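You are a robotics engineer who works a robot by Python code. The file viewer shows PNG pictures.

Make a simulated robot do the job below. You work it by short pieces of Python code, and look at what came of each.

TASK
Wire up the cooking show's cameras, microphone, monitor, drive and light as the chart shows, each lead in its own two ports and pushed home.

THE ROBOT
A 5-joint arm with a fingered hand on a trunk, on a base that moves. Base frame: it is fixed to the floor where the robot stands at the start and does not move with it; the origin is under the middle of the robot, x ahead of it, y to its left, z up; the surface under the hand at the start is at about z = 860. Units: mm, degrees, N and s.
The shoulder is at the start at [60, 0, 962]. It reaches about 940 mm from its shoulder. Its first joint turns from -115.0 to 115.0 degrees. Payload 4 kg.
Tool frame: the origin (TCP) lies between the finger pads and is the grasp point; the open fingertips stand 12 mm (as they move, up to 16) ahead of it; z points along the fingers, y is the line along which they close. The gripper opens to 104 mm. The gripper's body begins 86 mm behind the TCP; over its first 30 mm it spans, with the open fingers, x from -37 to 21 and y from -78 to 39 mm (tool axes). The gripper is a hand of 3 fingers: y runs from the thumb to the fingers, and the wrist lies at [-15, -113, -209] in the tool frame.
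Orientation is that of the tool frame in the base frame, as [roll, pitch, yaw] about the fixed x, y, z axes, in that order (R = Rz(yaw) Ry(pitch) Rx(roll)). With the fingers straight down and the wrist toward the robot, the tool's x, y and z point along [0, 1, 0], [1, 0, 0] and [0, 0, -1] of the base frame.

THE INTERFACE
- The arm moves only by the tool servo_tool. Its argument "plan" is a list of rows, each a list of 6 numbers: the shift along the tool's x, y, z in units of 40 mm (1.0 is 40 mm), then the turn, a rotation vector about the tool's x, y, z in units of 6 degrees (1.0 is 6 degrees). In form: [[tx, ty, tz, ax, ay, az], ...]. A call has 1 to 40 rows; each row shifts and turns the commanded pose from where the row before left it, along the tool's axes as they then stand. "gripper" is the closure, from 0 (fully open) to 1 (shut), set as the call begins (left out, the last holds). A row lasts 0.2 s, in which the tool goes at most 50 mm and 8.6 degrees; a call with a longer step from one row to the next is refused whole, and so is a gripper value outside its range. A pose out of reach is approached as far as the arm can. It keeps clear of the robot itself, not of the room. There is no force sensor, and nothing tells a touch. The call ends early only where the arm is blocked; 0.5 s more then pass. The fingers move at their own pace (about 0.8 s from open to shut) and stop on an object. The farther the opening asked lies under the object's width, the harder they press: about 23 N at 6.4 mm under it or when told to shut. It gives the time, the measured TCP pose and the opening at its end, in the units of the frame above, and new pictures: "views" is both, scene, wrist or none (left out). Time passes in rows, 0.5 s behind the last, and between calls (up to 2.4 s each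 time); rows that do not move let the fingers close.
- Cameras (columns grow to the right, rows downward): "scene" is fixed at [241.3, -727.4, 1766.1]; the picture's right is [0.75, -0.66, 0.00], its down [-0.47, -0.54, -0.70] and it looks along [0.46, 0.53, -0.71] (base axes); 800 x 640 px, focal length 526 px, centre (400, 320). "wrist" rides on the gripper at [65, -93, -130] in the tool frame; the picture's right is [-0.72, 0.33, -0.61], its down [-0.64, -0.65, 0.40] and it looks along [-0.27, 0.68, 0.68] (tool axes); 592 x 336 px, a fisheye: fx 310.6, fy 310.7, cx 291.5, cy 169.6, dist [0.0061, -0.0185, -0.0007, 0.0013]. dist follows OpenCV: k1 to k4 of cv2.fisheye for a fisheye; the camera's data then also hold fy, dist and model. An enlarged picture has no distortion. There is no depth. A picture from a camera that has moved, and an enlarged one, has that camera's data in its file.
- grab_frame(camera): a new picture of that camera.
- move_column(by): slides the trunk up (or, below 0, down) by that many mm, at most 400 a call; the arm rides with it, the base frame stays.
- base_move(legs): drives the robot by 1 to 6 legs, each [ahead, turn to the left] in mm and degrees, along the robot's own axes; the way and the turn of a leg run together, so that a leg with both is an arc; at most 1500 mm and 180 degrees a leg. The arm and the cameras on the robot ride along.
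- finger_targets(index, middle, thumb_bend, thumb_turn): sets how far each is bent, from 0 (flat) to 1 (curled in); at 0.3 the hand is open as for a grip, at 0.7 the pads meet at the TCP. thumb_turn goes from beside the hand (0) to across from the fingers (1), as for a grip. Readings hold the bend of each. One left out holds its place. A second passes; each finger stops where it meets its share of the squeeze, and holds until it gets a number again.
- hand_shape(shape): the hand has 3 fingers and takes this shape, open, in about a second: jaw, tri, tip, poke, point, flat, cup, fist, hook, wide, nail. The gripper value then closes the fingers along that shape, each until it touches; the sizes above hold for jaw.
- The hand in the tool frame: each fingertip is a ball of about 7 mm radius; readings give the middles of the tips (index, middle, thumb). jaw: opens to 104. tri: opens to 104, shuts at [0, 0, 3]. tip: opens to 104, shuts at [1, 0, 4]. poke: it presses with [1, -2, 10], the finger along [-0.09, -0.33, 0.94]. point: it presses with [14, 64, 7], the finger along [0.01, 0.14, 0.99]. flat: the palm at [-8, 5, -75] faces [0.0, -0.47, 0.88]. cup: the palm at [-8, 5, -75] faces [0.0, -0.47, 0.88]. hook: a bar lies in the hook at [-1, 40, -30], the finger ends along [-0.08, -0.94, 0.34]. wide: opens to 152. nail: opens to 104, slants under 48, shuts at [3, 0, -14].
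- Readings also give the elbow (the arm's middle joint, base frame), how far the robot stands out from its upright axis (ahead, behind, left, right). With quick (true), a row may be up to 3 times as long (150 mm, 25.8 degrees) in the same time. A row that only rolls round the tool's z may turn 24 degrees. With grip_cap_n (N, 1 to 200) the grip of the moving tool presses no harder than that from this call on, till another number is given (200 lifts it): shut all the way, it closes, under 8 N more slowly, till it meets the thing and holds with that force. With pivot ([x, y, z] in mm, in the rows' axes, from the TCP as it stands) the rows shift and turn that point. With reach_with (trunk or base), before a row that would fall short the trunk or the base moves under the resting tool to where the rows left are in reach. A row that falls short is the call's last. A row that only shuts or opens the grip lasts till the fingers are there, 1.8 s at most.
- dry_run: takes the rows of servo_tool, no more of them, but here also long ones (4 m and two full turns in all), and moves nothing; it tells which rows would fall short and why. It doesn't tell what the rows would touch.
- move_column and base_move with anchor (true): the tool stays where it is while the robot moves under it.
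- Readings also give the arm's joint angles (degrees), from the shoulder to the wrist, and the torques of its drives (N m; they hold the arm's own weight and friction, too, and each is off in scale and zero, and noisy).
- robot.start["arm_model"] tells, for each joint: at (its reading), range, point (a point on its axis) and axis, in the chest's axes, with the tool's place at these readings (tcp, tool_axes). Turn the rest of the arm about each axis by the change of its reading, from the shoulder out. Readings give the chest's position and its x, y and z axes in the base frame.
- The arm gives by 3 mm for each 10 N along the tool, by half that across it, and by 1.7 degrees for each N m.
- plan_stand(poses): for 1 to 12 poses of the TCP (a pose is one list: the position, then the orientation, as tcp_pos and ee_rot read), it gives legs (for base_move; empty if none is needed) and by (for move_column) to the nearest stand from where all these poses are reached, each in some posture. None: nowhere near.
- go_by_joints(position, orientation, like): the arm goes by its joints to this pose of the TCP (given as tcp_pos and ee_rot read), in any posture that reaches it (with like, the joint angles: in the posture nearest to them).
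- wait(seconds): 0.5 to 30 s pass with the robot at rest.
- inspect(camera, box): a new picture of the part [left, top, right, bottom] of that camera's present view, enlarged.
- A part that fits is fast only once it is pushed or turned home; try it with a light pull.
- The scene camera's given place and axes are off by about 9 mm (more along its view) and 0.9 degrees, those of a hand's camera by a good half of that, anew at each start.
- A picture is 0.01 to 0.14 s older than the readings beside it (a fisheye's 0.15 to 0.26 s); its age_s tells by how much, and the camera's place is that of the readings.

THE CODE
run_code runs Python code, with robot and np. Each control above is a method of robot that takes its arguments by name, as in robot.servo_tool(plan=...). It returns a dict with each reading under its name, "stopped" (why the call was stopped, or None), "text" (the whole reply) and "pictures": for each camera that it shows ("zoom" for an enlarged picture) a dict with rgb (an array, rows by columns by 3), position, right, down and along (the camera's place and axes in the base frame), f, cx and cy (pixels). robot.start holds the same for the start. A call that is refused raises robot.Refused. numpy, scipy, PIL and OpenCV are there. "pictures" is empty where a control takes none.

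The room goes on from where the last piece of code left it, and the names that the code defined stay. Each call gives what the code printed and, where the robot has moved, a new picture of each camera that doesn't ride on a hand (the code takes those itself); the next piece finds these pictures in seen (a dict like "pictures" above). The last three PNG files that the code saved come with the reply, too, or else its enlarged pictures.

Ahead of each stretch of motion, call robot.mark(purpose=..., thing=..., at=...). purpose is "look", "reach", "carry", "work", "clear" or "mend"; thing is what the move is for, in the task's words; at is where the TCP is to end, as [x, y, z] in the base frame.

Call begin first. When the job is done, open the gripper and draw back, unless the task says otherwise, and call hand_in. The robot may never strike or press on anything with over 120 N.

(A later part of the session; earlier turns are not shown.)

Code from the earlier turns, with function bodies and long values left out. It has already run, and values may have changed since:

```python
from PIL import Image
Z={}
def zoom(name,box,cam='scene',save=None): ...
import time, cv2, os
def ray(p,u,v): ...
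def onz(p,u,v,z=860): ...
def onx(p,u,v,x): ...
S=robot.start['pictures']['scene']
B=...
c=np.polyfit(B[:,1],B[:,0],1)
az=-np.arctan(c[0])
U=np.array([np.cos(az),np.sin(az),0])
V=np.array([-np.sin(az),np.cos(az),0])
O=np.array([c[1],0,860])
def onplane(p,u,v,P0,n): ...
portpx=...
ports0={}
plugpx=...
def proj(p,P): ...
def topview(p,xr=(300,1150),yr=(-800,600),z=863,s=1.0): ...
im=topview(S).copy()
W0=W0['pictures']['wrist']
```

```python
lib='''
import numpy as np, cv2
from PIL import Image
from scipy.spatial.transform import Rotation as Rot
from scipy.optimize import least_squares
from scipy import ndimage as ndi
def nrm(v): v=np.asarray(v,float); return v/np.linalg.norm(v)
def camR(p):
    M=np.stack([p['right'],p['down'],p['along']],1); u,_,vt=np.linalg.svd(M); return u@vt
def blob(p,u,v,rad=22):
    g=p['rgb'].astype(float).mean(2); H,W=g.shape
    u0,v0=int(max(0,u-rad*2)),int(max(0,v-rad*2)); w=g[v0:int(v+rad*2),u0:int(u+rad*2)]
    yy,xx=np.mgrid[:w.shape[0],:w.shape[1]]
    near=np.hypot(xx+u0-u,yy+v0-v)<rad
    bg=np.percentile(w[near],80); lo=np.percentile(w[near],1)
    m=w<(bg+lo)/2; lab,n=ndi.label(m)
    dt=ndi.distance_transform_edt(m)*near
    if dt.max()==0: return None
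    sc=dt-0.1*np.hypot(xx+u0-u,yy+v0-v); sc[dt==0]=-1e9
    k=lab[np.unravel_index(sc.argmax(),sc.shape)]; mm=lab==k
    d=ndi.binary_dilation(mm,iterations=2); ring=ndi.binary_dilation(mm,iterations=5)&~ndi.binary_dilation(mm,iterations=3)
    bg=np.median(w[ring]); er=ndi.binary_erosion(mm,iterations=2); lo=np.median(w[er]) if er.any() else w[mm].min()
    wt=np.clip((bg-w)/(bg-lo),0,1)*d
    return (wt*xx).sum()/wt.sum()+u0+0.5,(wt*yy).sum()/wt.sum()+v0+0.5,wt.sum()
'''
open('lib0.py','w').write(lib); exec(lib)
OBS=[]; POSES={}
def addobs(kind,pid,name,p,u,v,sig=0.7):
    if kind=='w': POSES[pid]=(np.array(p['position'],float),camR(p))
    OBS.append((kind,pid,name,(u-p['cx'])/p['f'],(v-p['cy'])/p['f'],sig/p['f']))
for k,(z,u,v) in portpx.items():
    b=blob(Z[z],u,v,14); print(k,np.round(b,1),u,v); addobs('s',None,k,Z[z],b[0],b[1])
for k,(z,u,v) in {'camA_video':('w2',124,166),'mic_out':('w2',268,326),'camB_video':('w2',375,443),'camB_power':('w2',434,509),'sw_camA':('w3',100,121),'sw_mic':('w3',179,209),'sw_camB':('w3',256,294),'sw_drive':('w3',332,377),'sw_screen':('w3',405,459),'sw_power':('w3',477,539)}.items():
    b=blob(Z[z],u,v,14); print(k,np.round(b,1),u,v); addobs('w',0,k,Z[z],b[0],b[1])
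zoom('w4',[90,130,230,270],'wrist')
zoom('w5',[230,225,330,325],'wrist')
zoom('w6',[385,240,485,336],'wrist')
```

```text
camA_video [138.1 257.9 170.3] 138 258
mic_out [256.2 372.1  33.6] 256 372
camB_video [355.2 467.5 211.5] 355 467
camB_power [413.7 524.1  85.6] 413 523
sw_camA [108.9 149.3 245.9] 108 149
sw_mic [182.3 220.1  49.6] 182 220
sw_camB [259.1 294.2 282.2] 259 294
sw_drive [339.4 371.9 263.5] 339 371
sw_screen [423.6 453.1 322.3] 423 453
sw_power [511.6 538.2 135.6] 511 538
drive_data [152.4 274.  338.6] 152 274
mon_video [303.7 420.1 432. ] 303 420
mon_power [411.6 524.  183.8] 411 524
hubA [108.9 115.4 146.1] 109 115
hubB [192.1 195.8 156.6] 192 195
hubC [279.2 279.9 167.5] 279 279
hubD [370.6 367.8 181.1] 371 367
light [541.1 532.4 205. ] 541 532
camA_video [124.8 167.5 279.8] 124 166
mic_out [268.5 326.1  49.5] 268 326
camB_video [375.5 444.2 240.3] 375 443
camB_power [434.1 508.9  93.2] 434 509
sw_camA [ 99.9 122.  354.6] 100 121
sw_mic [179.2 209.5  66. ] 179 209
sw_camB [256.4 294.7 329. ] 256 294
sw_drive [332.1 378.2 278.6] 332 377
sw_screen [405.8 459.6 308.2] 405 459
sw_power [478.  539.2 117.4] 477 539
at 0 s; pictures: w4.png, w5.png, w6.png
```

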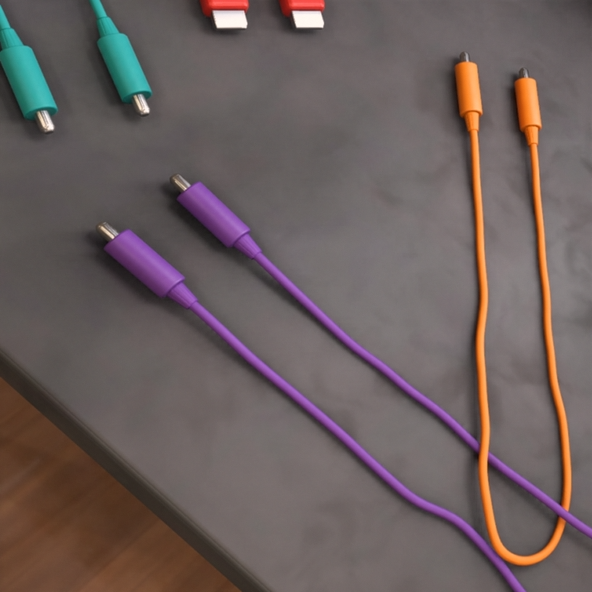

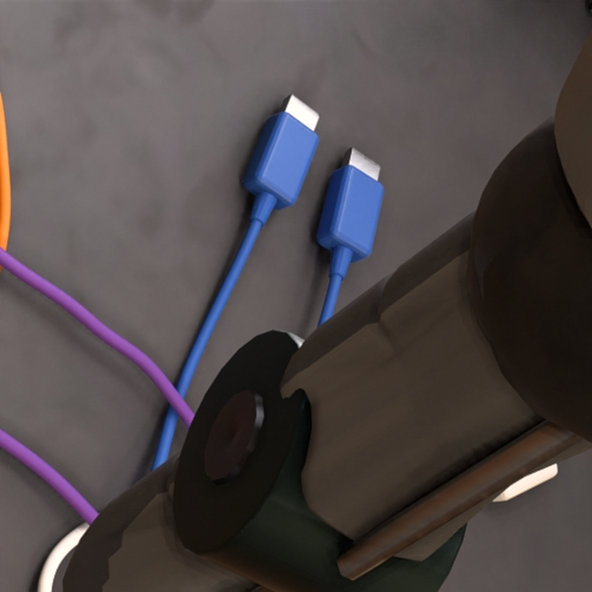

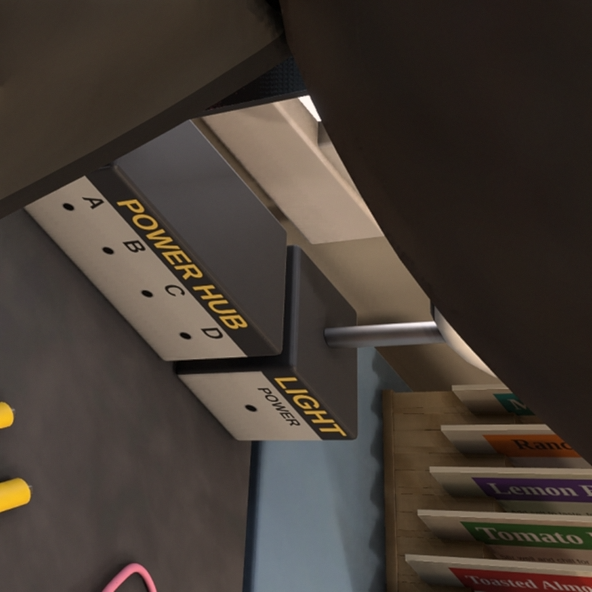

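```python
for k,(z,u,v) in {'hubA':('w6',68,206),'hubB':('w6',108,250),'hubC':('w6',147,293),'hubD':('w6',185,335),'light':('w6',250,408)}.items():
    b=blob(Z[z],u,v,9); print(k,np.round(b,1),u,v); addobs('w',0,k,Z[z],b[0],b[1])
def hsvat(z,u,v): return cv2.cvtColor(Z[z]['rgb'],cv2.COLOR_RGB2HSV)[v-2:v+3,u-2:u+3].reshape(-1,3).mean(0)
def bodycent(z,u,v,r):
    rgb=Z[z]['rgb']; hsv=cv2.cvtColor(rgb,cv2.COLOR_RGB2HSV).astype(float); h0=hsv[v,u,0]
    dh=np.abs((hsv[...,0]-h0+90)%180-90); ch=rgb.max(2).astype(float)-rgb.min(2)
    m=((dh<12)&(ch>0.35*ch[v,u])).astype(np.uint8)
    m=cv2.morphologyEx(m,cv2.MORPH_OPEN,cv2.getStructuringElement(cv2.MORPH_ELLIPSE,(2*r+1,2*r+1)))
    lab,n=ndi.label(m); yy,xx=np.nonzero(lab==lab[v,u]); return xx.mean()+.5,yy.mean()+.5
pl={'teal1':(('l1',113,480),('w1',128,378)),'teal2':(('l1',201,468),('w1',249,360)),'red1':(('l1',321,395),('w1',368,258)),'red2':(('l1',405,390),('w1',465,260)),
'or1':(('l1',579,482),('w4',468,88)),'or2':(('l1',659,497),('w4',527,103)),'pur1':(('l5',157,225),('w4',143,262)),'pur2':(('l5',234,190),('w4',212,213)),'blue1':(('l2',460,133),('w5',281,157)),'blue2':(('l2',520,183),('w5',351,212))}
for k,(a,b) in pl.items():
    ca=bodycent(*a,12); cb=bodycent(*b,10); print(k,np.round(ca,1),np.round(cb,1))
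    addobs('s',None,'P_'+k,Z[a[0]],*ca,2.0); addobs('w',0,'P_'+k,Z[b[0]],*cb,2.0)
ba='''
PORTS=list(portpx)
SC=(np.array(S['position'],float),camR(S))
CAL=dict(ds=np.zeros(6),dw=np.zeros(6),dp={},L={k:v.copy() for k,v in ports0.items()},line=np.array([942.9,-7.98,887.5,860.]))
def campose(kind,pid,ds,dw,dp):
    if kind=='s': P,R=SC; d=ds
    else:
        P,R=POSES[pid]; d=dw
        e=dp.get(pid)
        if e is not None:
            c=P+R@TCPC; Re=Rot.from_rotvec(np.radians(e[3:])).as_matrix(); P=c+Re@(P-c)+e[:3]; R=Re@R
    return P+R@d[:3],R@Rot.from_rotvec(np.radians(d[3:])).as_matrix()
def runBA(sp=0.4,sr=0.1,verbose=True):
    names=sorted({o[2] for o in OBS}); pids=sorted({o[1] for o in OBS if o[0]=='w'})
    for n in names:
        if n not in CAL['L']:
            o=[o for o in OBS if o[2]==n][0]; P,R=campose(o[0],o[1],CAL['ds'],CAL['dw'],{}); d=R@[o[3],o[4],1]; CAL['L'][n]=P+d*(866-P[2])/d[2]
    x0=np.concatenate([CAL['ds'],CAL['dw'],CAL['line']]+[CAL['dp'].get(p,np.zeros(6)) for p in pids]+[CAL['L'][n] for n in names])
    ni=np.array([names.index(o[2]) for o in OBS]); keys=[('s',None)]+[('w',p) for p in pids]; ki=np.array([keys.index((o[0],o[1])) for o in OBS]); ob=np.array([o[3:] for o in OBS])
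    isport=np.array([n in PORTS for n in names]); ispl=np.array([n.startswith('P_') for n in names])
    def un(x):
        return x[:6],x[6:12],x[12:16],{p:x[16+6*i:22+6*i] for i,p in enumerate(pids)},x[16+6*len(pids):].reshape(-1,3)
    def f(x,parts=False):
        ds,dw,ln,dp,L=un(x); cp=[campose(k,p,ds,dw,dp) for k,p in keys]
        Ps=np.array([c[0] for c in cp])[ki]; Rs=np.array([c[1] for c in cp])[ki]
        c=np.einsum('nij,ni->nj',Rs,L[ni]-Ps); r=(c[:,:2]/c[:,2:]-ob[:,:2])/ob[:,2:]
        if parts: return r,(c[:,:2]/c[:,2:]-ob[:,:2])*c[:,2:]
        r=r/(1+(r**2).sum(1,keepdims=True)/9)**.25
        a=np.radians(ln[1]); u=np.array([np.cos(a),np.sin(a),0])
        out=[r.ravel(),ds[:3]/[6,6,10],ds[3:]/.6,dw[:3]/[3.5,3.5,5],dw[3:]/.35,((L[isport]-[ln[0],0,0])@u)/.15,(L[isport,2]-ln[2])/.1,(L[ispl,2]-ln[3]-6)/.7,[(ln[3]-860)/4]]
        for p in pids: out+=[dp[p][:3]/sp,dp[p][3:]/sr]
        if 'extra_res' in globals(): out.append(extra_res(ds,dw,ln,dp))
        return np.concatenate(out)
    s=least_squares(f,x0,method='lm',x_scale=1.0)
    ds,dw,ln,dp,L=un(s.x); CAL.update(ds=ds,dw=dw,line=ln,dp=dp); CAL['L'].update(dict(zip(names,L)))
    sd=np.sqrt(np.diag(np.linalg.inv(s.jac.T@s.jac))); r,mm=f(s.x,True)
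    setframe()
    if verbose:
        print('ds',ds,'+-',sd[:6]); print('dw',dw,'+-',sd[6:12]); print('line',ln,'+-',sd[12:16],'rms',np.sqrt((r**2).mean()),'n',len(r))
        for i in np.argsort(-np.abs(r).max(1))[:4]: print('  ',OBS[i][:3],r[i],mm[i])
def setframe():
    global U,V,O,TZ,AZ
    AZ=CAL['line'][1]; a=np.radians(AZ); U=np.array([np.cos(a),np.sin(a),0]); V=np.array([-np.sin(a),np.cos(a),0]); TZ=CAL['line'][3]; O=np.array([CAL['line'][0],0,TZ])
def uvz(P): d=np.asarray(P)-O; return np.stack([d@U,d@V,d[...,2]],-1)
def xyz(u,v,z=0): return O+u*U+v*V+np.array([0,0,z])
def fix(p,pid=None):
    # picture with calibrated pose
    q=dict(p); scene=np.linalg.norm(np.array(p['position'])-SC[0])<1
    if scene: P,R=campose('s',None,CAL['ds'],CAL['dw'],{})
    else:
        POSES['tmp']=(np.array(p['position'],float),camR(p)); P,R=campose('w','tmp',CAL['ds'],CAL['dw'],{'tmp':CAL['dp'][pid]} if pid in CAL['dp'] else {})
    q.update(position=P,right=R[:,0],down=R[:,1],along=R[:,2]); return q
'''
R0=Rot.from_euler('xyz',robot.start['ee_rot'],degrees=True).as_matrix(); T0=np.array(robot.start['tcp_pos'])
CAMP=R0.T@(W0['position']-T0); CAMR=R0.T@camR(W0); TCPC=-CAMR.T@CAMP
print(CAMP,CAMR,TCPC)
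open('lib1.py','w').write(ba); exec(ba); runBA()
for k in PORTS: print(k,CAL['L'][k],uvz(CAL['L'][k]))
for k in pl: print(k,uvz(CAL['L']['P_'+k]))
```

```text
hubA [ 68.5 207.   58.7] 68 206
hubB [108.1 250.8  57.9] 108 250
hubC [147.1 293.8  56.1] 147 293
hubD [185.4 335.9  54.6] 185 335
light [251.  408.2  52.4] 250 408
teal1 [114.  477.9] [125.7 370.5]
teal2 [200.7 465.4] [246.1 354.4]
red1 [321.7 393.9] [367.8 256.1]
red2 [405.8 390. ] [464.  258.8]
or1 [578.8 487.8] [469.   90.9]
or2 [658.2 502.3] [528.4 106.1]
pur1 [159.3 228.2] [148.  265.4]
pur2 [237.6 193.9] [216.3 216.3]
blue1 [458.7 135.1] [282.5 163.7]
blue2 [517.7 184.9] [351.  215.6]
[  63.79  -93.89 -130.29] [[-0.72 -0.64 -0.27]
 [ 0.33 -0.65  0.68]
 [-0.61  0.4   0.68]] [ -3.42  32.13 169.75]
ds [ 4.65  5.39 -3.62 -0.65  0.43  0.75] +- [4.59 3.93 8.27 0.17 0.23 0.26]
dw [-2.94 -0.53  1.5   0.25 -0.27  0.13] +- [3.04 3.3  4.13 0.26 0.26 0.2 ]
line [933.46  -8.59 895.11 863.98] +- [5.79 0.28 3.49 3.38] rms 0.15981487812349243 n 53
   ('s', None, 'P_red2') [-0.03  0.5 ] [-0.02  0.42]
   ('w', 0, 'P_blue2') [-0.48 -0.14] [-0.34 -0.1 ]
   ('s', None, 'P_blue2') [0.31 0.38] [0.23 0.27]
   ('w', 0, 'P_red2') [ 0.05 -0.37] [ 0.04 -0.3 ]
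camA_video [981.52 318.01 895.11] [  0.01 321.62  31.13]
mic_out [966.66 219.79 895.11] [ -0.   222.28  31.13]
camB_video [955.09 143.19 895.11] [  0.   144.82  31.13]
camB_power [948.55  99.95 895.11] [ -0.01 101.08  31.13]
sw_camA [938.47  33.14 895.11] [ 0.01 33.52 31.12]
sw_mic [931.04 -16.01 895.11] [ -0.   -16.2   31.13]
sw_camB [923.62 -65.13 895.11] [  0.   -65.87  31.12]
sw_drive [ 916.17 -114.38  895.11] [  -0.   -115.68   31.12]
sw_screen [ 908.74 -163.59  895.1 ] [   0.   -165.44   31.12]
sw_power [ 901.3  -212.79  895.1 ] [  -0.01 -215.21   31.12]
drive_data [ 890.12 -286.83  895.11] [  -0.   -290.08   31.12]
mon_video [ 878.96 -360.68  895.11] [  -0.   -364.78   31.12]
mon_power [ 871.53 -409.99  895.11] [   0.01 -414.64   31.13]
hubA [ 861.8  -474.16  895.11] [  -0.01 -479.54   31.13]
hubB [ 855.84 -513.64  895.11] [  -0.01 -519.47   31.13]
hubC [ 849.87 -553.14  895.11] [  -0.01 -559.42   31.12]
hubD [ 843.93 -592.66  895.11] [   0.02 -599.38   31.13]
light [ 833.48 -661.82  895.11] [   0.02 -669.33   31.13]
teal1 [-288.16  190.97    5.93]
teal2 [-255.03  177.72    5.97]
red1 [-192.43  190.4     6.07]
red2 [-161.52  172.46    6.09]
or1 [-130.7    77.96    5.89]
or2 [-108.09   51.75    5.92]
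pur1 [-310.27   97.95    5.98]
pur2 [-275.88   98.76    5.93]
blue1 [-168.89 -171.42    6.01]
blue2 [-164.14 -203.71    6.34]
at 0 s; pictures: none, as the robot has not moved
```

```python
Sf=fix(S)
for n,uv in dict(tabFL=(218,248),tabFR=(474,636),tabBR=(703,452),tabL=(335,206)).items(): print(n,uvz(onz(Sf,*uv,TZ)))
h2=fix(Z['h2'])
print('leg foot',[uvz(onz(h2,*uv,0)) for uv in [(699,108),(706,116),(725,108)]])
print('counter',uvz(onz(Sf,207,302,0)),uvz(onz(Sf,240,290,0)))
for z in (200,250,300,350,400):
    P=np.array([onz(h2,*uv,z) for uv in [(215,465),(315,388),(345,372),(470,349),(572,380),(640,478),(638,630)]]); print(z,np.hypot(P[:,0],P[:,1]),np.degrees(np.arctan2(P[:,1],P[:,0])))
print('robot',uvz([0,0,0]))
for z in (880,900,920): print([onz(h2,*uv,z)[:2] for uv in [(150,85),(205,110),(300,290),(285,340),(60,480)]])
zoom('f1',[0,150,330,336],'wrist')
zoom('f2',[330,250,592,336],'wrist')
zoom('f3',[420,560,560,640])
```

```text
tabFL [-362.12  395.07   -0.  ]
tabFR [-372.12 -720.32    0.  ]
tabBR [ 187.37 -722.39    0.  ]
tabL [  0.89 392.99   0.  ]
leg foot [array([-332.37,  365.61, -863.98]), array([-329.45,  345.93, -863.98]), array([-297.99,  342.61, -863.98])]
counter [-348.95 1199.23 -863.98] [-184.66 1190.96 -863.98]
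200 [262.76 267.1  270.59 278.24 291.91 299.58 299.15] [105.38  78.83  71.36  40.42  12.35 -17.38 -47.44]
250 [229.68 237.32 242.59 260.98 286.12 305.03 312.26] [105.08  75.91  67.87  35.39   7.42 -21.16 -49.32]
300 [196.61 208.32 215.73 245.99 282.53 311.75 325.68] [104.69  72.17  63.48  29.7    2.33 -24.79 -51.04]
350 [163.55 180.5  190.49 233.73 281.23 319.67 339.37] [104.13  67.24  57.89  23.35  -2.86 -28.26 -52.63]
400 [130.51 154.49 167.59 224.63 282.23 328.71 353.3 ] [103.3   60.59  50.69  16.39  -8.05 -31.55 -54.09]
robot [-922.98 -139.46 -863.98]
[array([133.85, 157.86]), array([158.29, 103.68]), array([154.17, -95.68]), array([ 131.8 , -124.62]), array([ -12.71, -117.9 ])]
[array([136.26, 137.67]), array([160.15,  84.72]), array([ 156.13, -110.13]), array([ 134.26, -138.42]), array([  -6.99, -131.85])]
[array([138.67, 117.49]), array([162.01,  65.76]), array([ 158.08, -124.59]), array([ 136.72, -152.22]), array([  -1.27, -145.8 ])]
at 0 s; pictures: f1.png, f2.png, f3.png
```

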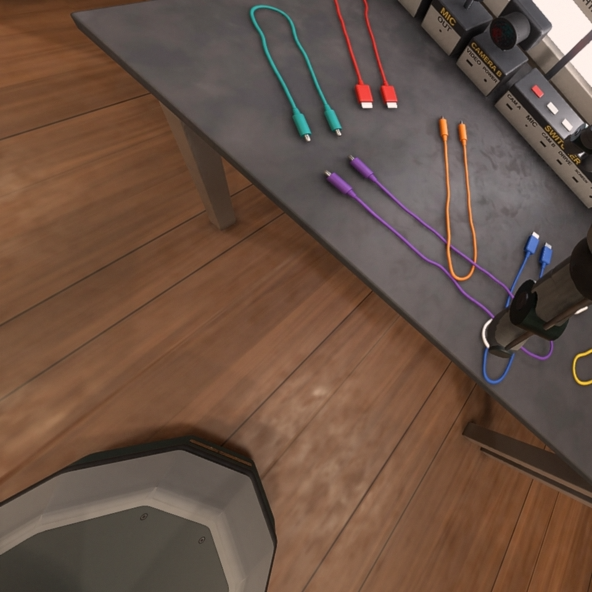

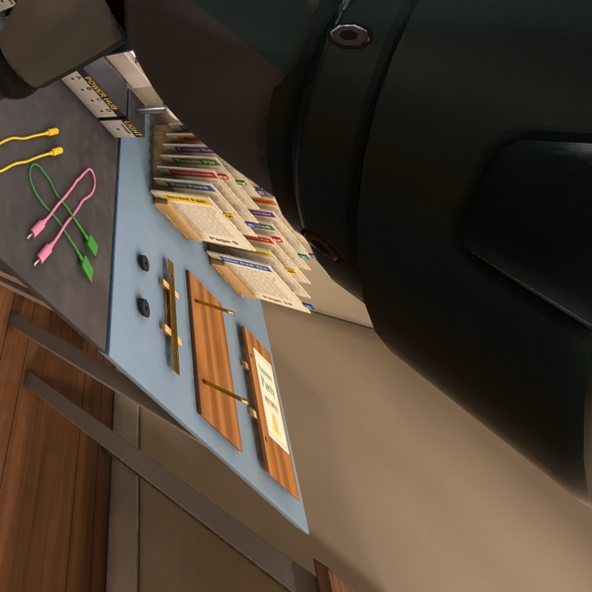

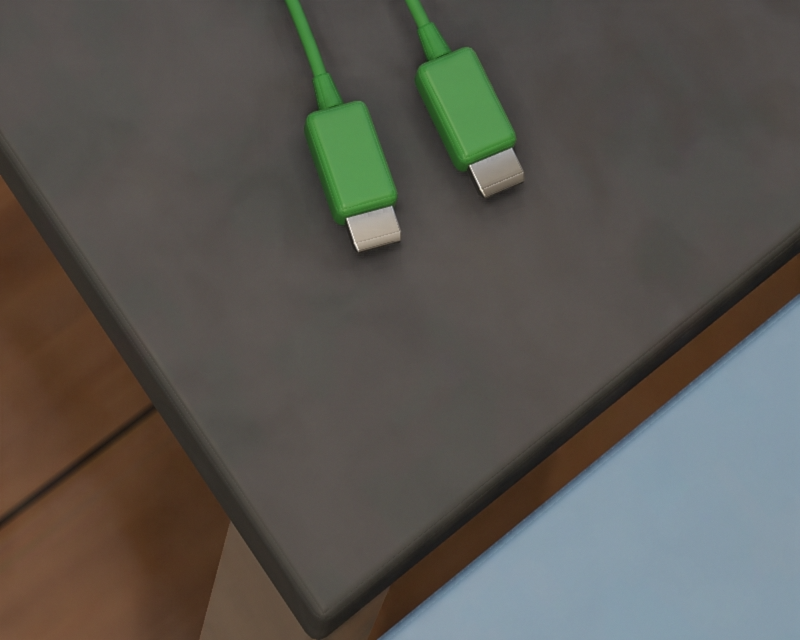

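```python
robot.mark(purpose='reach',thing='first lead plug: shape the fingertip pinch',at=[564,17,1203])
r=robot.hand_shape(shape='tip'); print(r['text']); RD=r
zoom('h1',[195,150,305,250])
zoom('h4',[230,80,480,336],'wrist')
```

```text
time: 0.9
tcp_pos: [564.2, 16.6, 1203.4]
ee_rot: [-180.0, -0.1, 90.1]
gripper_width: 102.9
shape: tip
bend: [0.31, 0.9, 0.3, 0.97]
fingertips: [[1.0, 58.0, 3.4], [-9.1, -2.3, -42.7], [-0.2, -58.7, 1.9]]
joint angles: [-0.2, 2.5, 0.0, 75.1, 0.0, 65.4, 0.1]
joint torques: [-0.34, -7.71, 1.22, -5.14, 0.04, -0.44, -0.08]
elbow: [113.3, 3.3, 1299.6]
trunk travel left (down, up): [-475.0, 515.0]
robot x, y, heading: [-0.3, 2.9, 0.1]
stands out: [631.0, 286.0, 326.0, 326.0]
chest position: [0.7, 1.0, 961.5]
chest axes: [[1.0, 0.0, 0.0], [0.0, 1.0, -0.0001], [0.0, 0.0001, 1.0]]
at 1 s; pictures: scene, h1.png, h4.png
```

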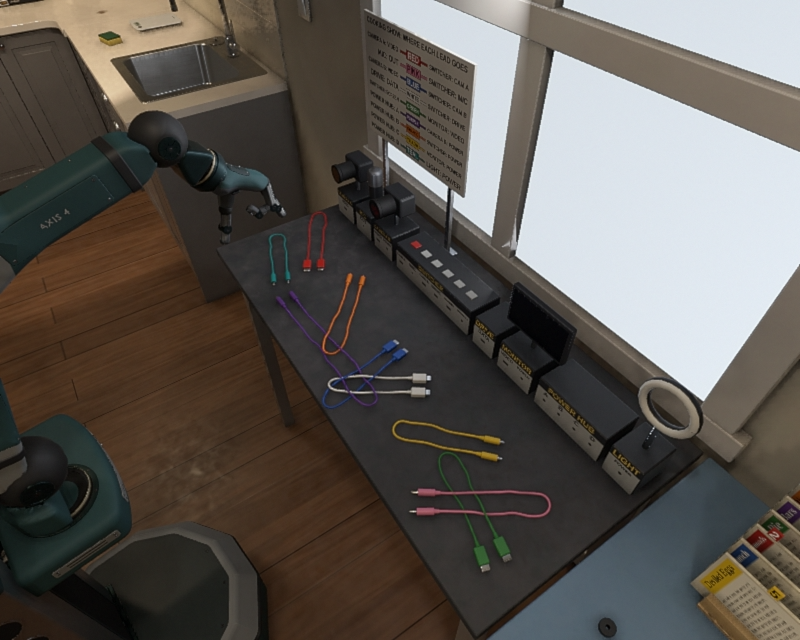

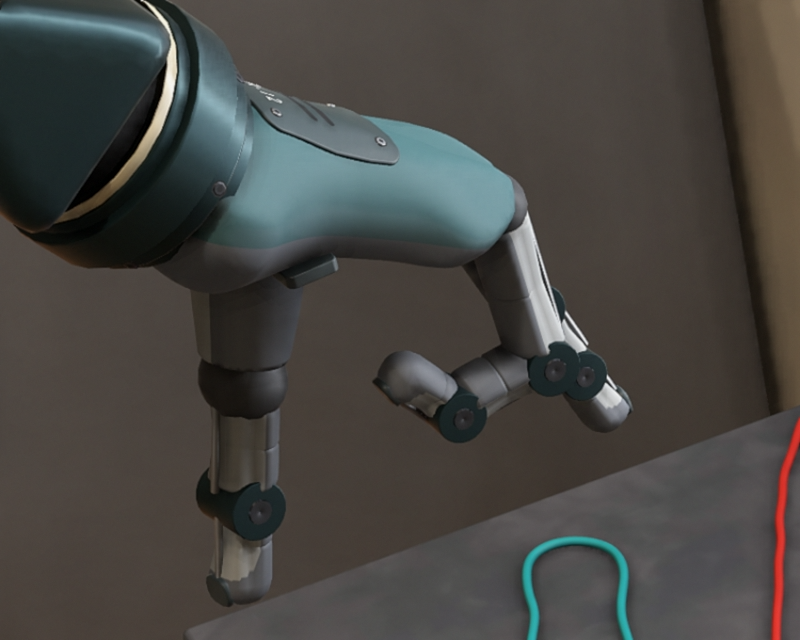

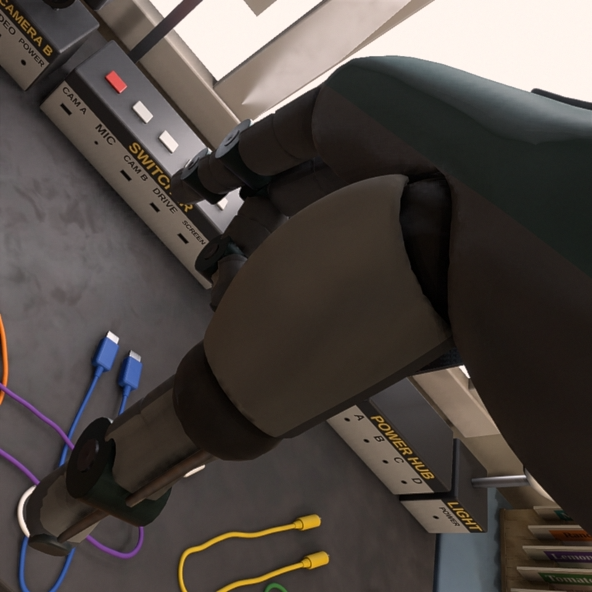

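```python
fit='''
HUE=dict(red=0,teal=88,orange=14,purple=137,blue=110,yellow=24,pink=171,green=60)
def score(rgb,col):
    f=rgb.astype(np.float32)
    if col=='white': return cv2.GaussianBlur(np.log(f.min(2)+25),(0,0),0.8)*1.0
    f=cv2.GaussianBlur(f,(0,0),0.8); hsv=cv2.cvtColor(f/255,cv2.COLOR_RGB2HSV); dh=np.abs((hsv[...,0]/2-HUE[col]+90)%180-90)
    ch=(f.max(2)-f.min(2))/(f.max(2)+40)
    return ch*np.clip((24-dh)/10,0,1)/(0.3 if col=='pink' else 0.5)
def ring(x,r,n=48): t=np.linspace(0,2*np.pi,n,endpoint=False); return np.stack([np.full(n,x),r*np.cos(t),r*np.sin(t)],1)
_sp=np.array([[np.cos(a)*np.cos(b),np.sin(a)*np.cos(b),np.sin(b)] for a in np.linspace(0,np.pi/2,6) for b in np.linspace(0,np.pi/2,6)])
def rbox(x0,x1,w,h,r):
    return np.concatenate([(_sp*r+[(x1-x0)/2-r,w/2-r,h/2-r])*[a,b,c] for a in(1,-1) for b in(1,-1) for c in(1,-1)])+[(x0+x1)/2,0,0]
DIM=dict(dc=dict(L=30,W=12,H=12,tl=9,tw=5.5,th=5.5),jack=dict(L=30,W=12,H=12,tl=14,tw=3.5,th=3.5),hdmi=dict(L=30,W=20,H=11,tl=9,tw=14,th=4.5,r=2.5),usb=dict(L=30,W=20,H=11,tl=9,tw=12,th=4.5,r=2.5))
KIND=dict(red='hdmi',blue='hdmi',green='hdmi',white='usb',pink='jack',teal='dc',orange='dc',purple='dc',yellow='dc')
def parts(kind,d=None):
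    d=d or DIM[kind]; L=d['L']
    if kind in('dc','jack'):
        body=np.concatenate([ring(0,d['W']/2),ring(-L,d['W']/2)]); t=d['tw']/2
        tip=np.concatenate([ring(0,t,24),ring(d['tl']-1.5,t,24),ring(d['tl'],t*.55,24)])
    else:
        body=rbox(-L,0,d['W'],d['H'],d['r']); tip=rbox(0,d['tl'],d['tw'],d['th'],0.1)
    boot=np.concatenate([ring(-L,3.8,24),ring(-L-10,2.5,24)])
    return body,tip,boot
def hull(uv): return cv2.convexHull(uv.astype(np.float32),returnPoints=False).ravel()
def fitplug(pics,col,P,R,free=(1,1,1,1,1,1),dims=(),sig=(5,5,5,10,10,10),searches=(4,3,2,1.2,.8,.6,.5),zfix=None,verbose=True):
    kind=KIND[col]; d=dict(DIM[kind]); scs=[score(p['rgb'],col) for p in pics]; P0,R0_=P.copy(),R.copy()
    free=np.array(free,bool).copy()
    if kind in('dc','jack'): free[3]=False
    x=np.zeros(6+len(dims)); x[6:]=[d[k] for k in dims]; act=np.concatenate([free,np.ones(len(dims),bool)])
    def pose(x):
        dd=dict(d); dd.update(dict(zip(dims,x[6:]))); Rn=R0_@Rot.from_rotvec(np.radians(x[3:6])).as_matrix()
        c=np.array([-15.,0,0]); return P0+R0_@(x[:3]+c)-Rn@c,Rn,dd
    for sr in searches:
        Pc,Rc,dd=pose(x); body,tip,boot=parts(kind,dd); M=[]
        for p,sc in zip(pics,scs):
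            s=p['f']/((Pc-p['position'])@p['along']); uv=proj(p,Pc+body@Rc.T); h=hull(uv); cen=uv[h].mean(0)
            ex=[proj(p,Pc+q@Rc.T) for q in(tip,boot)]; ex=[e[hull(e)].astype(np.float32) for e in ex]
            seg=np.linalg.norm(uv[np.roll(h,-1)]-uv[h],axis=1); cum=np.concatenate([[0],np.cumsum(seg)]); t=np.linspace(0,cum[-1],110,endpoint=False)
            k=np.clip(np.searchsorted(cum,t,side='right')-1,0,len(h)-1); a=(t-cum[k])/np.maximum(seg[k],1e-9); i0,i1=h[k],np.roll(h,-1)[k]
            q=uv[i0]*(1-a[:,None])+uv[i1]*a[:,None]; tg=np.roll(q,-1,0)-np.roll(q,1,0); n=np.stack([tg[:,1],-tg[:,0]],1); n/=np.linalg.norm(n,axis=1,keepdims=True); n*=np.sign(((q-cen)*n).sum(1))[:,None]
            ok=np.array([all(cv2.pointPolygonTest(e,(float(u),float(v)),True)<-0.6*s for e in ex) for u,v in q])
            w=max(sr*s,3); ts=np.arange(-w-2,w+2.01,.5); pts=q[:,None]+n[:,None]*ts[None,:,None]-.5
            pr=ndi.map_coordinates(sc,[pts[...,1],pts[...,0]],order=1,mode='constant',cval=np.nan); g=np.nan_to_num(pr[:,:-8]-pr[:,8:],nan=0); tt=ts[4:-4]
            j=(g*np.exp(-.25*(tt/w)**2)).argmax(1); gm=g[np.arange(len(g)),j]; ok&=(gm>.2)&(j>0)&(j<len(tt)-1)
            wgt=np.clip(g-.7*gm[:,None],0,None)*(np.abs(tt[None]-tt[j][:,None])<3); off=(wgt*tt).sum(1)/np.maximum(wgt.sum(1),1e-9)
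            M.append((p,i0[ok],i1[ok],a[ok],(q+n*off[:,None])[ok],n[ok],s))
        def res(y,sep=False):
            xx=x.copy(); xx[act]=y; Pc,Rc,dd=pose(xx); b=parts(kind,dd)[0] if dims else body; out=[]
            for p,i0,i1,a,e,n,s in M:
                q=proj(p,Pc+(b[i0]*(1-a[:,None])+b[i1]*a[:,None])@Rc.T); r=((q-e)*n).sum(1)/s
                if sep: out.append(r); continue
                sg=max(.12,.7/s,sr*.2); r=r/sg; out.append(np.sign(r)*np.sqrt(np.log1p(r*r))*.6)
            if sep: return out
            out.append(xx[:6]/np.array(sig))
            if zfix is not None: out.append([((Pc-15*Rc[:,0])[2]-zfix[0])/zfix[1]])
            return np.concatenate(out)
        sol=least_squares(res,x[act],max_nfev=25); x[act]=sol.x
    Pc,Rc,dd=pose(x); rr=res(x[act],True)
    if verbose: print(' fit',col,'n',[len(r) for r in rr],'inl',[int((np.abs(r)<.3).sum()) for r in rr],'med',[round(float(np.median(np.abs(r))),2) if len(r) else None for r in rr],'d',x,'sd',np.sqrt(np.diag(np.linalg.pinv(sol.jac.T@sol.jac))))
    return Pc,Rc
def overlay(p,col,P,R,marks=(),half=32,size=450,cen=None):
    s=p['f']/((P-p['position'])@p['along']); c=proj(p,P-8*R[:,0] if cen is None else cen); k=size/(2*half*s)
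    A=np.array([[k,0,size/2-k*(c[0]-.5)-.5],[0,k,size/2-k*(c[1]-.5)-.5]]); im=cv2.warpAffine(p['rgb'],A,(size,size),flags=cv2.INTER_CUBIC)
    im=(255*(im/255.)**.75).astype(np.uint8); tf=lambda Q:(((proj(p,Q)-c)*k+size/2-.5)*16).astype(np.int32)
    for q in parts(KIND[col]):
        uv=tf(P+q@R.T); cv2.polylines(im,[uv[hull(uv)]],True,(0,255,0) if col!='green' else (255,0,255),1,cv2.LINE_AA,4)
    for m in marks:
        m=np.atleast_2d(m)
        if len(m)==1: cv2.circle(im,tuple(int(a) for a in tf(m)[0]),32,(255,255,0),1,cv2.LINE_AA,4)
        else: cv2.polylines(im,[tf(m)],True,(255,255,0),1,cv2.LINE_AA,4)
    return im
def show(ims,name='o.png'): Image.fromarray(np.concatenate(ims,1)).save(name)
def Rz(a): return Rot.from_euler('z',a,degrees=True).as_matrix()
def Rax(k,a): return Rot.from_rotvec(nrm(k)*np.radians(a)).as_matrix()
def plugstr(P,R):
    h=R[:,0]; return 'uvz %s az %.1f pitch %.1f roll %.1f'%(uvz(P),np.degrees(np.arctan2(h@V,h@U)),np.degrees(np.arcsin(h[2])),np.degrees(np.arcsin(R[2,1])))
'''
open('lib2.py','w').write(fit); exec(fit)
ims=[]
for k,col,azd in [('teal1','teal',-120),('red1','red',-128),('pur2','purple',82),('blue1','blue',1)]:
    pics=[fix(Z[pl[k][0][0]]),fix(Z[pl[k][1][0]],0)]; R=Rz(azd); P=CAL['L']['P_'+k]+16*R[:,0]
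    dims=('L','W') if KIND[col]=='dc' else ('L','W','H')
    P,R=fitplug(pics,col,P,R,dims=dims); print(plugstr(P,R))
    ims.append(np.concatenate([overlay(p,col,P,R,size=330) for p in pics],0))
show(ims)
```

```text
fit teal n [86, 87] inl [69, 87] med [0.09, 0.03] d [ 2.56  0.01 -0.25  0.   -0.09  0.01 28.73 11.99] sd [0.2  0.04 0.2  1.19 0.26 0.37 0.07]
uvz [-294.92  173.69    5.7 ] az -111.4 pitch 0.1 roll -0.0
 fit red n [79, 78] inl [75, 72] med [0.07, 0.03] d [ 1.39 -0.1  -0.57  0.54 -1.29 -0.94 29.52 19.07 11.88] sd [0.32 0.05 0.16 1.16 1.34 0.34 0.43 0.15 0.51]
uvz [-201.27  175.42    5.84] az -120.3 pitch 1.3 roll 0.6
 fit purple n [88, 90] inl [35, 83] med [0.36, 0.2] d [-0.08  0.07 -0.12  0.    4.27 -2.   29.75 12.25] sd [0.26 0.15 0.39 1.53 0.61 0.37 0.12]
uvz [-275.6   114.62    4.69] az 88.6 pitch -4.3 roll -0.1
 fit blue n [81, 81] inl [76, 77] med [0.04, 0.05] d [-0.19  0.34 -1.1   0.82 -0.1   0.81 29.41 18.49 12.16] sd [0.22 0.04 0.08 2.13 0.64 0.35 0.26 0.24 0.42]
uvz [-153.39 -168.24    4.94] az 10.4 pitch 0.1 roll 0.8
at 1 s; pictures: o.png
```

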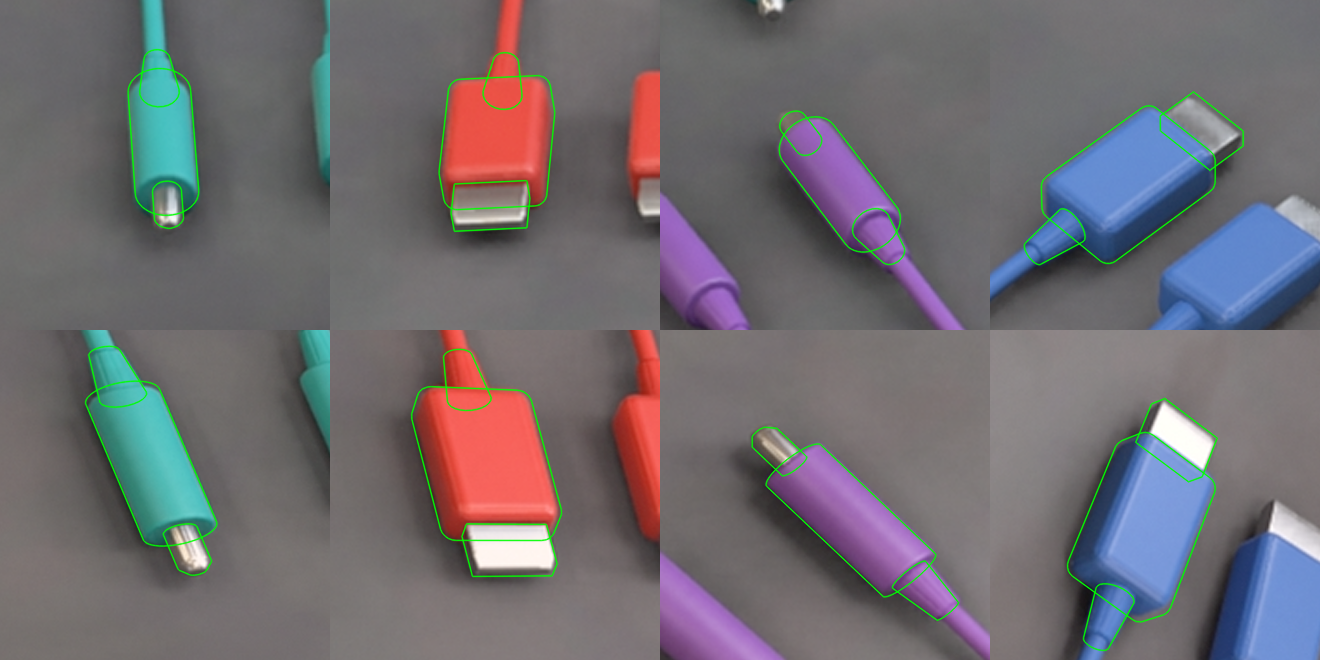

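```python
DIM['hdmi'].update(W=19,H=12,L=30); DIM['usb'].update(W=19,H=12,L=30)
kin='''
AM=robot.start['arm_model']; JI=[0,1,3,5,6]
def fk(q):
    R=np.array(AM['tool_axes']).T; u_,_,vt=np.linalg.svd(R); R=u_@vt; P=np.array(AM['tcp'],float)
    for i in JI[::-1]:
        Q=Rax(AM['axis'][i],q[i]-AM['at'][i]); c=np.array(AM['point'][i]); P=c+Q@(P-c); R=Q@R
    return P,R
_q=list(AM['at']); _q[0]=0; _q[6]=0; _P,RREF=fk(_q)
_Q=Rax(AM['axis'][0],-AM['at'][0]); AREF=nrm(_Q@AM['axis'][6]); AREF[1]=0; BREF=np.degrees(np.arctan2(AREF[0],-AREF[2]))
_w=np.array([60,0,0])+_Q@(np.array(AM['point'][5])-[60,0,0]); WT=RREF.T@(_w-_P); AT=RREF.T@AREF
L1=np.hypot(52.2,337.4); L2=np.hypot(338.3,112.6); E1=np.degrees(np.arctan2(337.4,52.2)); E2=np.degrees(np.arctan2(112.6,338.3))
def wrap(a): return (a+180)%360-180
def rdpose(r=None):
    r=r or RD; return np.array(r['tcp_pos'],float),Rot.from_euler('xyz',r['ee_rot'],degrees=True).as_matrix()
def basepose(r=None):
    r=r or RD; c=np.array(r['chest position'],float); ax=r['chest axes'][0]; return np.array([c[0],c[1],np.degrees(np.arctan2(ax[1],ax[0])),c[2]])
def shoulder(b=None):
    b=basepose() if b is None else b; return np.array([b[0]+60*np.cos(np.radians(b[2])),b[1]+60*np.sin(np.radians(b[2])),b[3]])
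def s2R(P,beta,q7,b=None):
    M=Rax([0,1,0],BREF-beta)@Rax(AREF,q7)@RREF; d=P-shoulder(b); lat=(M@WT)[1]
    psi=np.degrees(np.arctan2(d[1],d[0])+np.arcsin(lat/np.hypot(d[0],d[1]))); return Rz(psi)@M
def R2s(P,R,b=None):
    d=P+R@WT-shoulder(b); psi=np.degrees(np.arctan2(d[1],d[0])); a=Rz(-psi)@R@AT
    beta=np.degrees(np.arctan2(a[0],-a[2])); eps=np.degrees(np.arcsin(a[1]))
    M=Rax([0,1,0],beta-BREF)@Rz(-psi)@R@RREF.T; qq=Rot.from_matrix(M).as_quat(); q7=wrap(2*np.degrees(np.arctan2(qq[:3]@AREF,qq[3])))
    return beta,q7,eps,psi
def ik(P,R,b=None):
    b=basepose() if b is None else b; beta,q7,eps,psi=R2s(P,R,b); d=P+R@WT-shoulder(b); rho=np.hypot(d[0],d[1]); D=np.hypot(rho,d[2]); el=np.degrees(np.arctan2(d[2],rho)); Dc=min(D,L1+L2-.01)
    e1=el+np.degrees(np.arccos((L1**2+Dc**2-L2**2)/(2*L1*Dc))); e2=el-np.degrees(np.arccos((L2**2+Dc**2-L1**2)/(2*L2*Dc)))
    q2=AM['at'][1]+E1-e1; q4=AM['at'][3]+(e1-e2)-(E1-E2); q6=AM['at'][5]+(e2-(beta-90))-(E2-(BREF-90)); q1=-wrap(psi-b[2])
    ok=abs(q1)<110 and -16<q2<153 and q4<145 and abs(q6)<113 and abs(q7)<170 and D<692
    return dict(ok=bool(ok),q=np.array([q1,q2,q4,q6,q7]),D=round(D),beta=round(beta,1),eps=round(eps,2))
def feas(P,R,axes=None,b=None,pivot=None):
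    # turn R the least (about given weighted base axes) so that the 5-joint arm reaches it; pivot in tool frame stays
    c=np.zeros(3) if pivot is None else np.asarray(pivot,float); C=P+R@c; axes=np.eye(3) if axes is None else np.atleast_2d(axes)
    for _ in range(12):
        e=R2s(P,R,b)[2]
        if abs(e)<1e-3: break
        g=[]
        for k in axes:
            Rk=Rot.from_rotvec(np.radians(k*.1)).as_matrix()@R; g.append((R2s(C-Rk@c,Rk,b)[2]-e)/.1)
        g=np.array(g); st=-e*g/(g@g); st=st*min(1,15/np.linalg.norm(st)); R=Rot.from_rotvec(np.radians(st@axes)).as_matrix()@R; P=C-R@c
    return P,R
def torows(poses,P,R):
    rows=[]
    for Pn,Rn in poses:
        rows.append([float(a) for a in list(R.T@(Pn-P)/40)+list(np.degrees(Rot.from_matrix(R.T@Rn).as_rotvec())/6)]); P,R=Pn,Rn
    return rows
def path(wps,start=None,step=40,astep=7.5,b=None,ease=True):
    # wps: list of (P,R); flowing path in (position, wrist pitch, wrist roll)
    b=basepose() if b is None else b; P,R=start or CMD; K=np.array([list(p)+list(R2s(p,r,b)[:2]) for p,r in [(P,R)]+list(wps)])
    den=[K[0]]
    for a,c in zip(K[:-1],K[1:]): den+=list(np.linspace(a,c,41)[1:])
    den=np.array(den)
    if len(K)>2:
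        # round the corners
        out=den.copy()
        for i in range(1,len(K)-1):
            l0=np.linalg.norm(K[i,:3]-K[i-1,:3]); l1=np.linalg.norm(K[i+1,:3]-K[i,:3]); r=min(25,.4*l0,.4*l1)
            if r<2: continue
            n0=max(1,int(40*r/l0)); n1=max(1,int(40*r/l1)); t=np.linspace(0,1,n0+n1+1)[:,None]
            out[40*i-n0:40*i+n1+1]=(1-t)**2*den[40*i-n0]+2*t*(1-t)*K[i]+t**2*den[40*i+n1]
        den=out
    Rs=Rot.from_matrix([s2R(k[:3],k[3],k[4],b) for k in den]); cost=np.maximum(np.linalg.norm(np.diff(den[:,:3],axis=0),axis=1)/step,np.degrees((Rs[:-1].inv()*Rs[1:]).magnitude())/astep)+1e-9
    cum=np.concatenate([[0],np.cumsum(cost)]); T=cum[-1]
    if ease and T>2: n=int(np.ceil(T+1.2)); w=np.ones(n); w[0]=.5; w[-1]=.3
    else: n=max(1,int(np.ceil(T))); w=np.ones(n)
    t=np.cumsum(w)/w.sum()*T; ks=np.stack([np.interp(t,cum,den[:,j]) for j in range(5)],1)
    return [(k[:3],s2R(k[:3],k[3],k[4],b)) for k in ks]
def perr(A,B): return A[0]-B[0],np.degrees(Rot.from_matrix(A[1]@B[1].T).as_rotvec())
def inuv(d): return np.array([d@U,d@V,d[2]])
def status(r):
    m=rdpose(r); e=perr(m,CMD); print('t %.1f tcp uvz'%r['time'],uvz(m[0]),'err',inuv(e[0]),inuv(e[1]),'w',r['gripper_width'],'chest z',r['chest position'][2],'STOP:'+str(r['stopped']) if r['stopped'] else '')
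def run(poses,grip=None,hold=0,check=True,**kw):
    global CMD,RD
    if check:
        for P,R in poses:
            k=ik(P,R)
            if not k['ok']: raise RuntimeError('ik %s at %s'%(k,uvz(P)))
    poses=list(poses); poses+=[poses[-1] if poses else CMD]*hold
    while poses:
        ch,poses=poses[:40],poses[40:]; a=dict(plan=torows(ch,*CMD),**kw)
        if grip is not None: a['gripper']=float(grip)
        RD=robot.servo_tool(**a); CMD=ch[-1]
        if RD['stopped']: status(RD); print(RD['text']); CMD=rdpose(); raise RuntimeError('stopped')
    status(RD); return RD
def go(*wps,grip=None,step=40,astep=7.5,hold=0,**kw): return run(path(wps,step=step,astep=astep),grip=grip,hold=hold,**kw)
def gripR(Rp,theta,opt='B'):
    h=Rp[:,0]; n=Rp[:,2]; t=np.radians(theta); z=np.sin(t)*h-np.cos(t)*n; x=(np.cos(t)*h+np.sin(t)*n)*(1 if opt=='B' else -1); return np.stack([x,np.cross(z,x),z],1)
RAIL=-688
def stand(P,R,head,inward=False,rail=None,zc=None):
    # base pose (x,y,heading,chest z) on the rail; head is relative to U
    a=R@AT; e=nrm([a[0],a[1],0])*(-1 if inward else 1); W=P+R@WT; hd=Rz(AZ+head)[:,0]
    rho=((W-60*hd-O)@U-(RAIL if rail is None else rail))/(e@U); c=W-rho*e-60*hd
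    return np.array([c[0],c[1],AZ+head,zc or basepose()[3]])
def bstr(b): return 'u %.0f v %.0f head %.1f z %.0f'%(*uvz(np.array([b[0],b[1],0]))[:2],wrap(b[2]-AZ),b[3])
def mark(p,t,P): robot.mark(purpose=p,thing=t,at=[round(float(a),1) for a in P])
'''
open('lib3.py','w').write(kin); exec(kin); CMD=rdpose()
print(RREF,AREF,BREF,WT,AT); print(ik(*CMD))
for th in (40,47,53):
  for k in ('camA_video','sw_camB','drive_data','light'):
    R=gripR(Rz(AZ),th); P=CAL['L'][k]-20*U-R@[1,0,5]
    for hd in (-90,-45):
        b=stand(P,R,hd,zc=1040); print(th,k,bstr(b),ik(P,R,b))
# dry run test of feasibility projection
P=np.array([650,-200,1000.]); R=s2R(P,55,-45); rows=torows(path([(P,R)]),*CMD)
print(ik(P,R)); print(robot.dry_run(plan=rows)['text'])
```

```text
[[ 0.  1.  0.]
 [ 1. -0.  0.]
 [ 0.  0. -1.]] [ 0.6  0.  -0.8] 36.99719514916487 [ -15.17 -113.52 -209.22] [-0.   0.6  0.8]
{'ok': True, 'q': array([ 0.02,  2.49, 74.93, 65.58, -0.04]), 'D': 596, 'beta': np.float64(37.0), 'eps': np.float64(0.15)}
40 camA_video u -688 v 1102 head -90.0 z 1040 {'ok': False, 'q': array([-40.47,  82.77,  12.91,  32.04,  54.35]), 'D': 798, 'beta': np.float64(52.3), 'eps': np.float64(-0.0)}
40 camA_video u -688 v 1035 head -45.0 z 1040 {'ok': False, 'q': array([ 4.53, 82.71, 12.91, 32.1 , 54.35]), 'D': 733, 'beta': np.float64(52.3), 'eps': np.float64(0.0)}
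40 sw_camB u -688 v 715 head -90.0 z 1040 {'ok': False, 'q': array([-40.47,  82.77,  12.91,  32.04,  54.35]), 'D': 798, 'beta': np.float64(52.3), 'eps': np.float64(-0.0)}
40 sw_camB u -688 v 647 head -45.0 z 1040 {'ok': False, 'q': array([ 4.53, 82.71, 12.91, 32.1 , 54.35]), 'D': 733, 'beta': np.float64(52.3), 'eps': np.float64(0.0)}
40 drive_data u -688 v 491 head -90.0 z 1040 {'ok': False, 'q': array([-40.47,  82.77,  12.91,  32.04,  54.35]), 'D': 798, 'beta': np.float64(52.3), 'eps': np.float64(-0.0)}
40 drive_data u -688 v 423 head -45.0 z 1040 {'ok': False, 'q': array([ 4.53, 82.71, 12.91, 32.1 , 54.35]), 'D': 733, 'beta': np.float64(52.3), 'eps': np.float64(-0.0)}
40 light u -688 v 111 head -90.0 z 1040 {'ok': False, 'q': array([-40.47,  82.77,  12.91,  32.04,  54.35]), 'D': 798, 'beta': np.float64(52.3), 'eps': np.float64(-0.0)}
40 light u -688 v 44 head -45.0 z 1040 {'ok': False, 'q': array([ 4.53, 82.71, 12.91, 32.1 , 54.35]), 'D': 733, 'beta': np.float64(52.3), 'eps': np.float64(-0.0)}
47 camA_video u -688 v 1011 head -90.0 z 1040 {'ok': False, 'q': array([-44.15,  84.25,  12.91,  25.84,  60.7 ]), 'D': 718, 'beta': np.float64(57.0), 'eps': np.float64(0.0)}
47 camA_video u -688 v 949 head -45.0 z 1040 {'ok': True, 'q': array([ 0.85, 64.59, 51.51,  6.9 , 60.7 ]), 'D': 658, 'beta': np.float64(57.0), 'eps': np.float64(-0.0)}
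47 sw_camB u -688 v 623 head -90.0 z 1040 {'ok': False, 'q': array([-44.15,  84.25,  12.91,  25.84,  60.7 ]), 'D': 718, 'beta': np.float64(57.0), 'eps': np.float64(0.0)}
47 sw_camB u -688 v 562 head -45.0 z 1040 {'ok': True, 'q': array([ 0.85, 64.59, 51.52,  6.9 , 60.7 ]), 'D': 657, 'beta': np.float64(57.0), 'eps': np.float64(0.0)}
47 drive_data u -688 v 399 head -90.0 z 1040 {'ok': False, 'q': array([-44.15,  84.25,  12.91,  25.84,  60.7 ]), 'D': 718, 'beta': np.float64(57.0), 'eps': np.float64(0.0)}
47 drive_data u -688 v 338 head -45.0 z 1040 {'ok': True, 'q': array([ 0.85, 64.58, 51.52,  6.89, 60.7 ]), 'D': 657, 'beta': np.float64(57.0), 'eps': np.float64(0.0)}
47 light u -688 v 20 head -90.0 z 1040 {'ok': False, 'q': array([-44.15,  84.25,  12.91,  25.84,  60.7 ]), 'D': 718, 'beta': np.float64(57.0), 'eps': np.float64(0.0)}
47 light u -688 v -42 head -45.0 z 1040 {'ok': True, 'q': array([ 0.85, 64.59, 51.51,  6.9 , 60.7 ]), 'D': 658, 'beta': np.float64(57.0), 'eps': np.float64(0.0)}
53 camA_video u -688 v 955 head -90.0 z 1040 {'ok': True, 'q': array([-46.67,  69.67,  44.6 ,   4.45,  65.61]), 'D': 670, 'beta': np.float64(61.3), 'eps': np.float64(0.0)}
53 camA_video u -688 v 897 head -45.0 z 1040 {'ok': True, 'q': array([-1.67, 57.02, 69.73, -8.03, 65.61]), 'D': 612, 'beta': np.float64(61.3), 'eps': np.float64(-0.0)}
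53 sw_camB u -688 v 567 head -90.0 z 1040 {'ok': True, 'q': array([-46.67,  69.67,  44.61,   4.45,  65.61]), 'D': 670, 'beta': np.float64(61.3), 'eps': np.float64(-0.0)}
53 sw_camB u -688 v 510 head -45.0 z 1040 {'ok': True, 'q': array([-1.67, 57.02, 69.73, -8.03, 65.61]), 'D': 612, 'beta': np.float64(61.3), 'eps': np.float64(-0.0)}
53 drive_data u -688 v 343 head -90.0 z 1040 {'ok': True, 'q': array([-46.67,  69.67,  44.61,   4.45,  65.61]), 'D': 670, 'beta': np.float64(61.3), 'eps': np.float64(0.0)}
53 drive_data u -688 v 285 head -45.0 z 1040 {'ok': True, 'q': array([-1.67, 57.02, 69.74, -8.03, 65.61]), 'D': 612, 'beta': np.float64(61.3), 'eps': np.float64(0.0)}
53 light u -688 v -36 head -90.0 z 1040 {'ok': True, 'q': array([-46.67,  69.68,  44.59,   4.46,  65.61]), 'D': 670, 'beta': np.float64(61.3), 'eps': np.float64(0.0)}
53 light u -688 v -94 head -45.0 z 1040 {'ok': True, 'q': array([-1.67, 57.02, 69.73, -8.02, 65.61]), 'D': 612, 'beta': np.float64(61.3), 'eps': np.float64(0.0)}
{'ok': True, 'q': array([ 17.53,  13.22, 102.3 ,   9.48, -45.  ]), 'D': 494, 'beta': np.float64(55.0), 'eps': np.float64(-0.0)}
every row is in reach
fingertips at the last pose, as now bent (base frame): [[705.0, -184.0, 1003.0], [636.0, -186.0, 1038.0], [594.0, -218.0, 991.0]]
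at 1 s; pictures: scene
```

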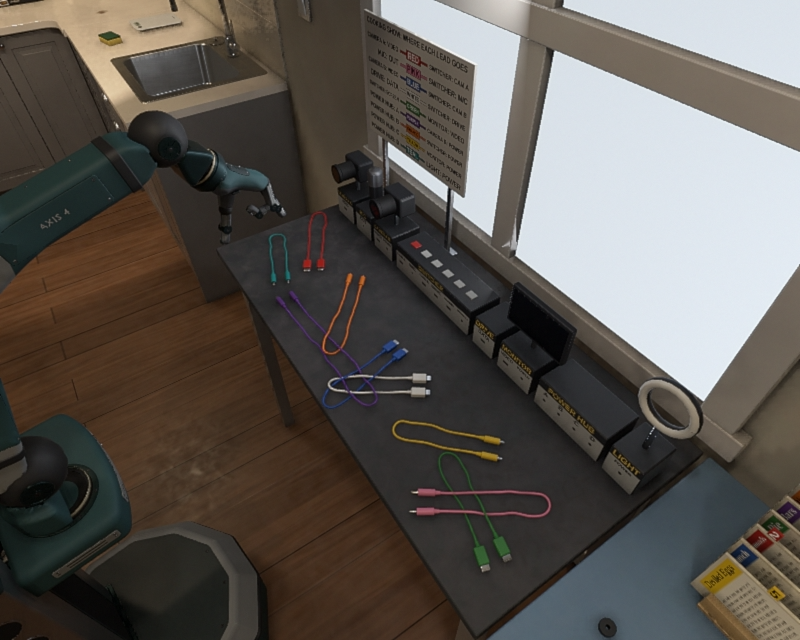

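```python
P,R=rdpose(); h1=fix(Z['h1']); h4=fix(Z['h4'],0)
im=h1['rgb'].copy(); im4=(255*(h4['rgb']/255.)**.5).astype(np.uint8)
for t in RD['fingertips']:
    X=P+R@np.array(t)
    for I,p in((im,h1),(im4,h4)):
        uv=proj(p,X); s=p['f']/((X-p['position'])@p['along']); print(t,uv,s); cv2.circle(I,(int(uv[0]),int(uv[1])),int(7*s),(0,255,0),1)
Image.fromarray(im).save('a.png'); Image.fromarray(im4).save('b.png')
for nm,uv,x in [('midDIP',(462,417),-16),('midPIP',(555,369),-20),('idxDIP',(585,375),-6),('thumbIP',(260,511),-9)]:
    print(nm,R.T@(onplane(h1,*uv,P+R@[x,0,0],R[:,0])-P))
```

```text
[1.0, 58.0, 3.4] [592.83 408.58] 3.463464772943034
[1.0, 58.0, 3.4] [179.3  184.29] 2.709920304575135
[-9.1, -2.3, -42.7] [395.63 369.69] 3.7178129406371245
[-9.1, -2.3, -42.7] [265.25 288.66] 4.065056517669172
[-0.2, -58.7, 1.9] [232. 575.] 3.6746975574613665
[-0.2, -58.7, 1.9] [ 46.75 512.81] 4.399018904365098
midDIP [-16.    10.12 -25.14]
midPIP [-20.    38.37 -29.67]
idxDIP [ -6.    54.09 -13.41]
thumbIP [ -9.   -49.38 -19.61]
at 1 s; pictures: a.png, b.png
```

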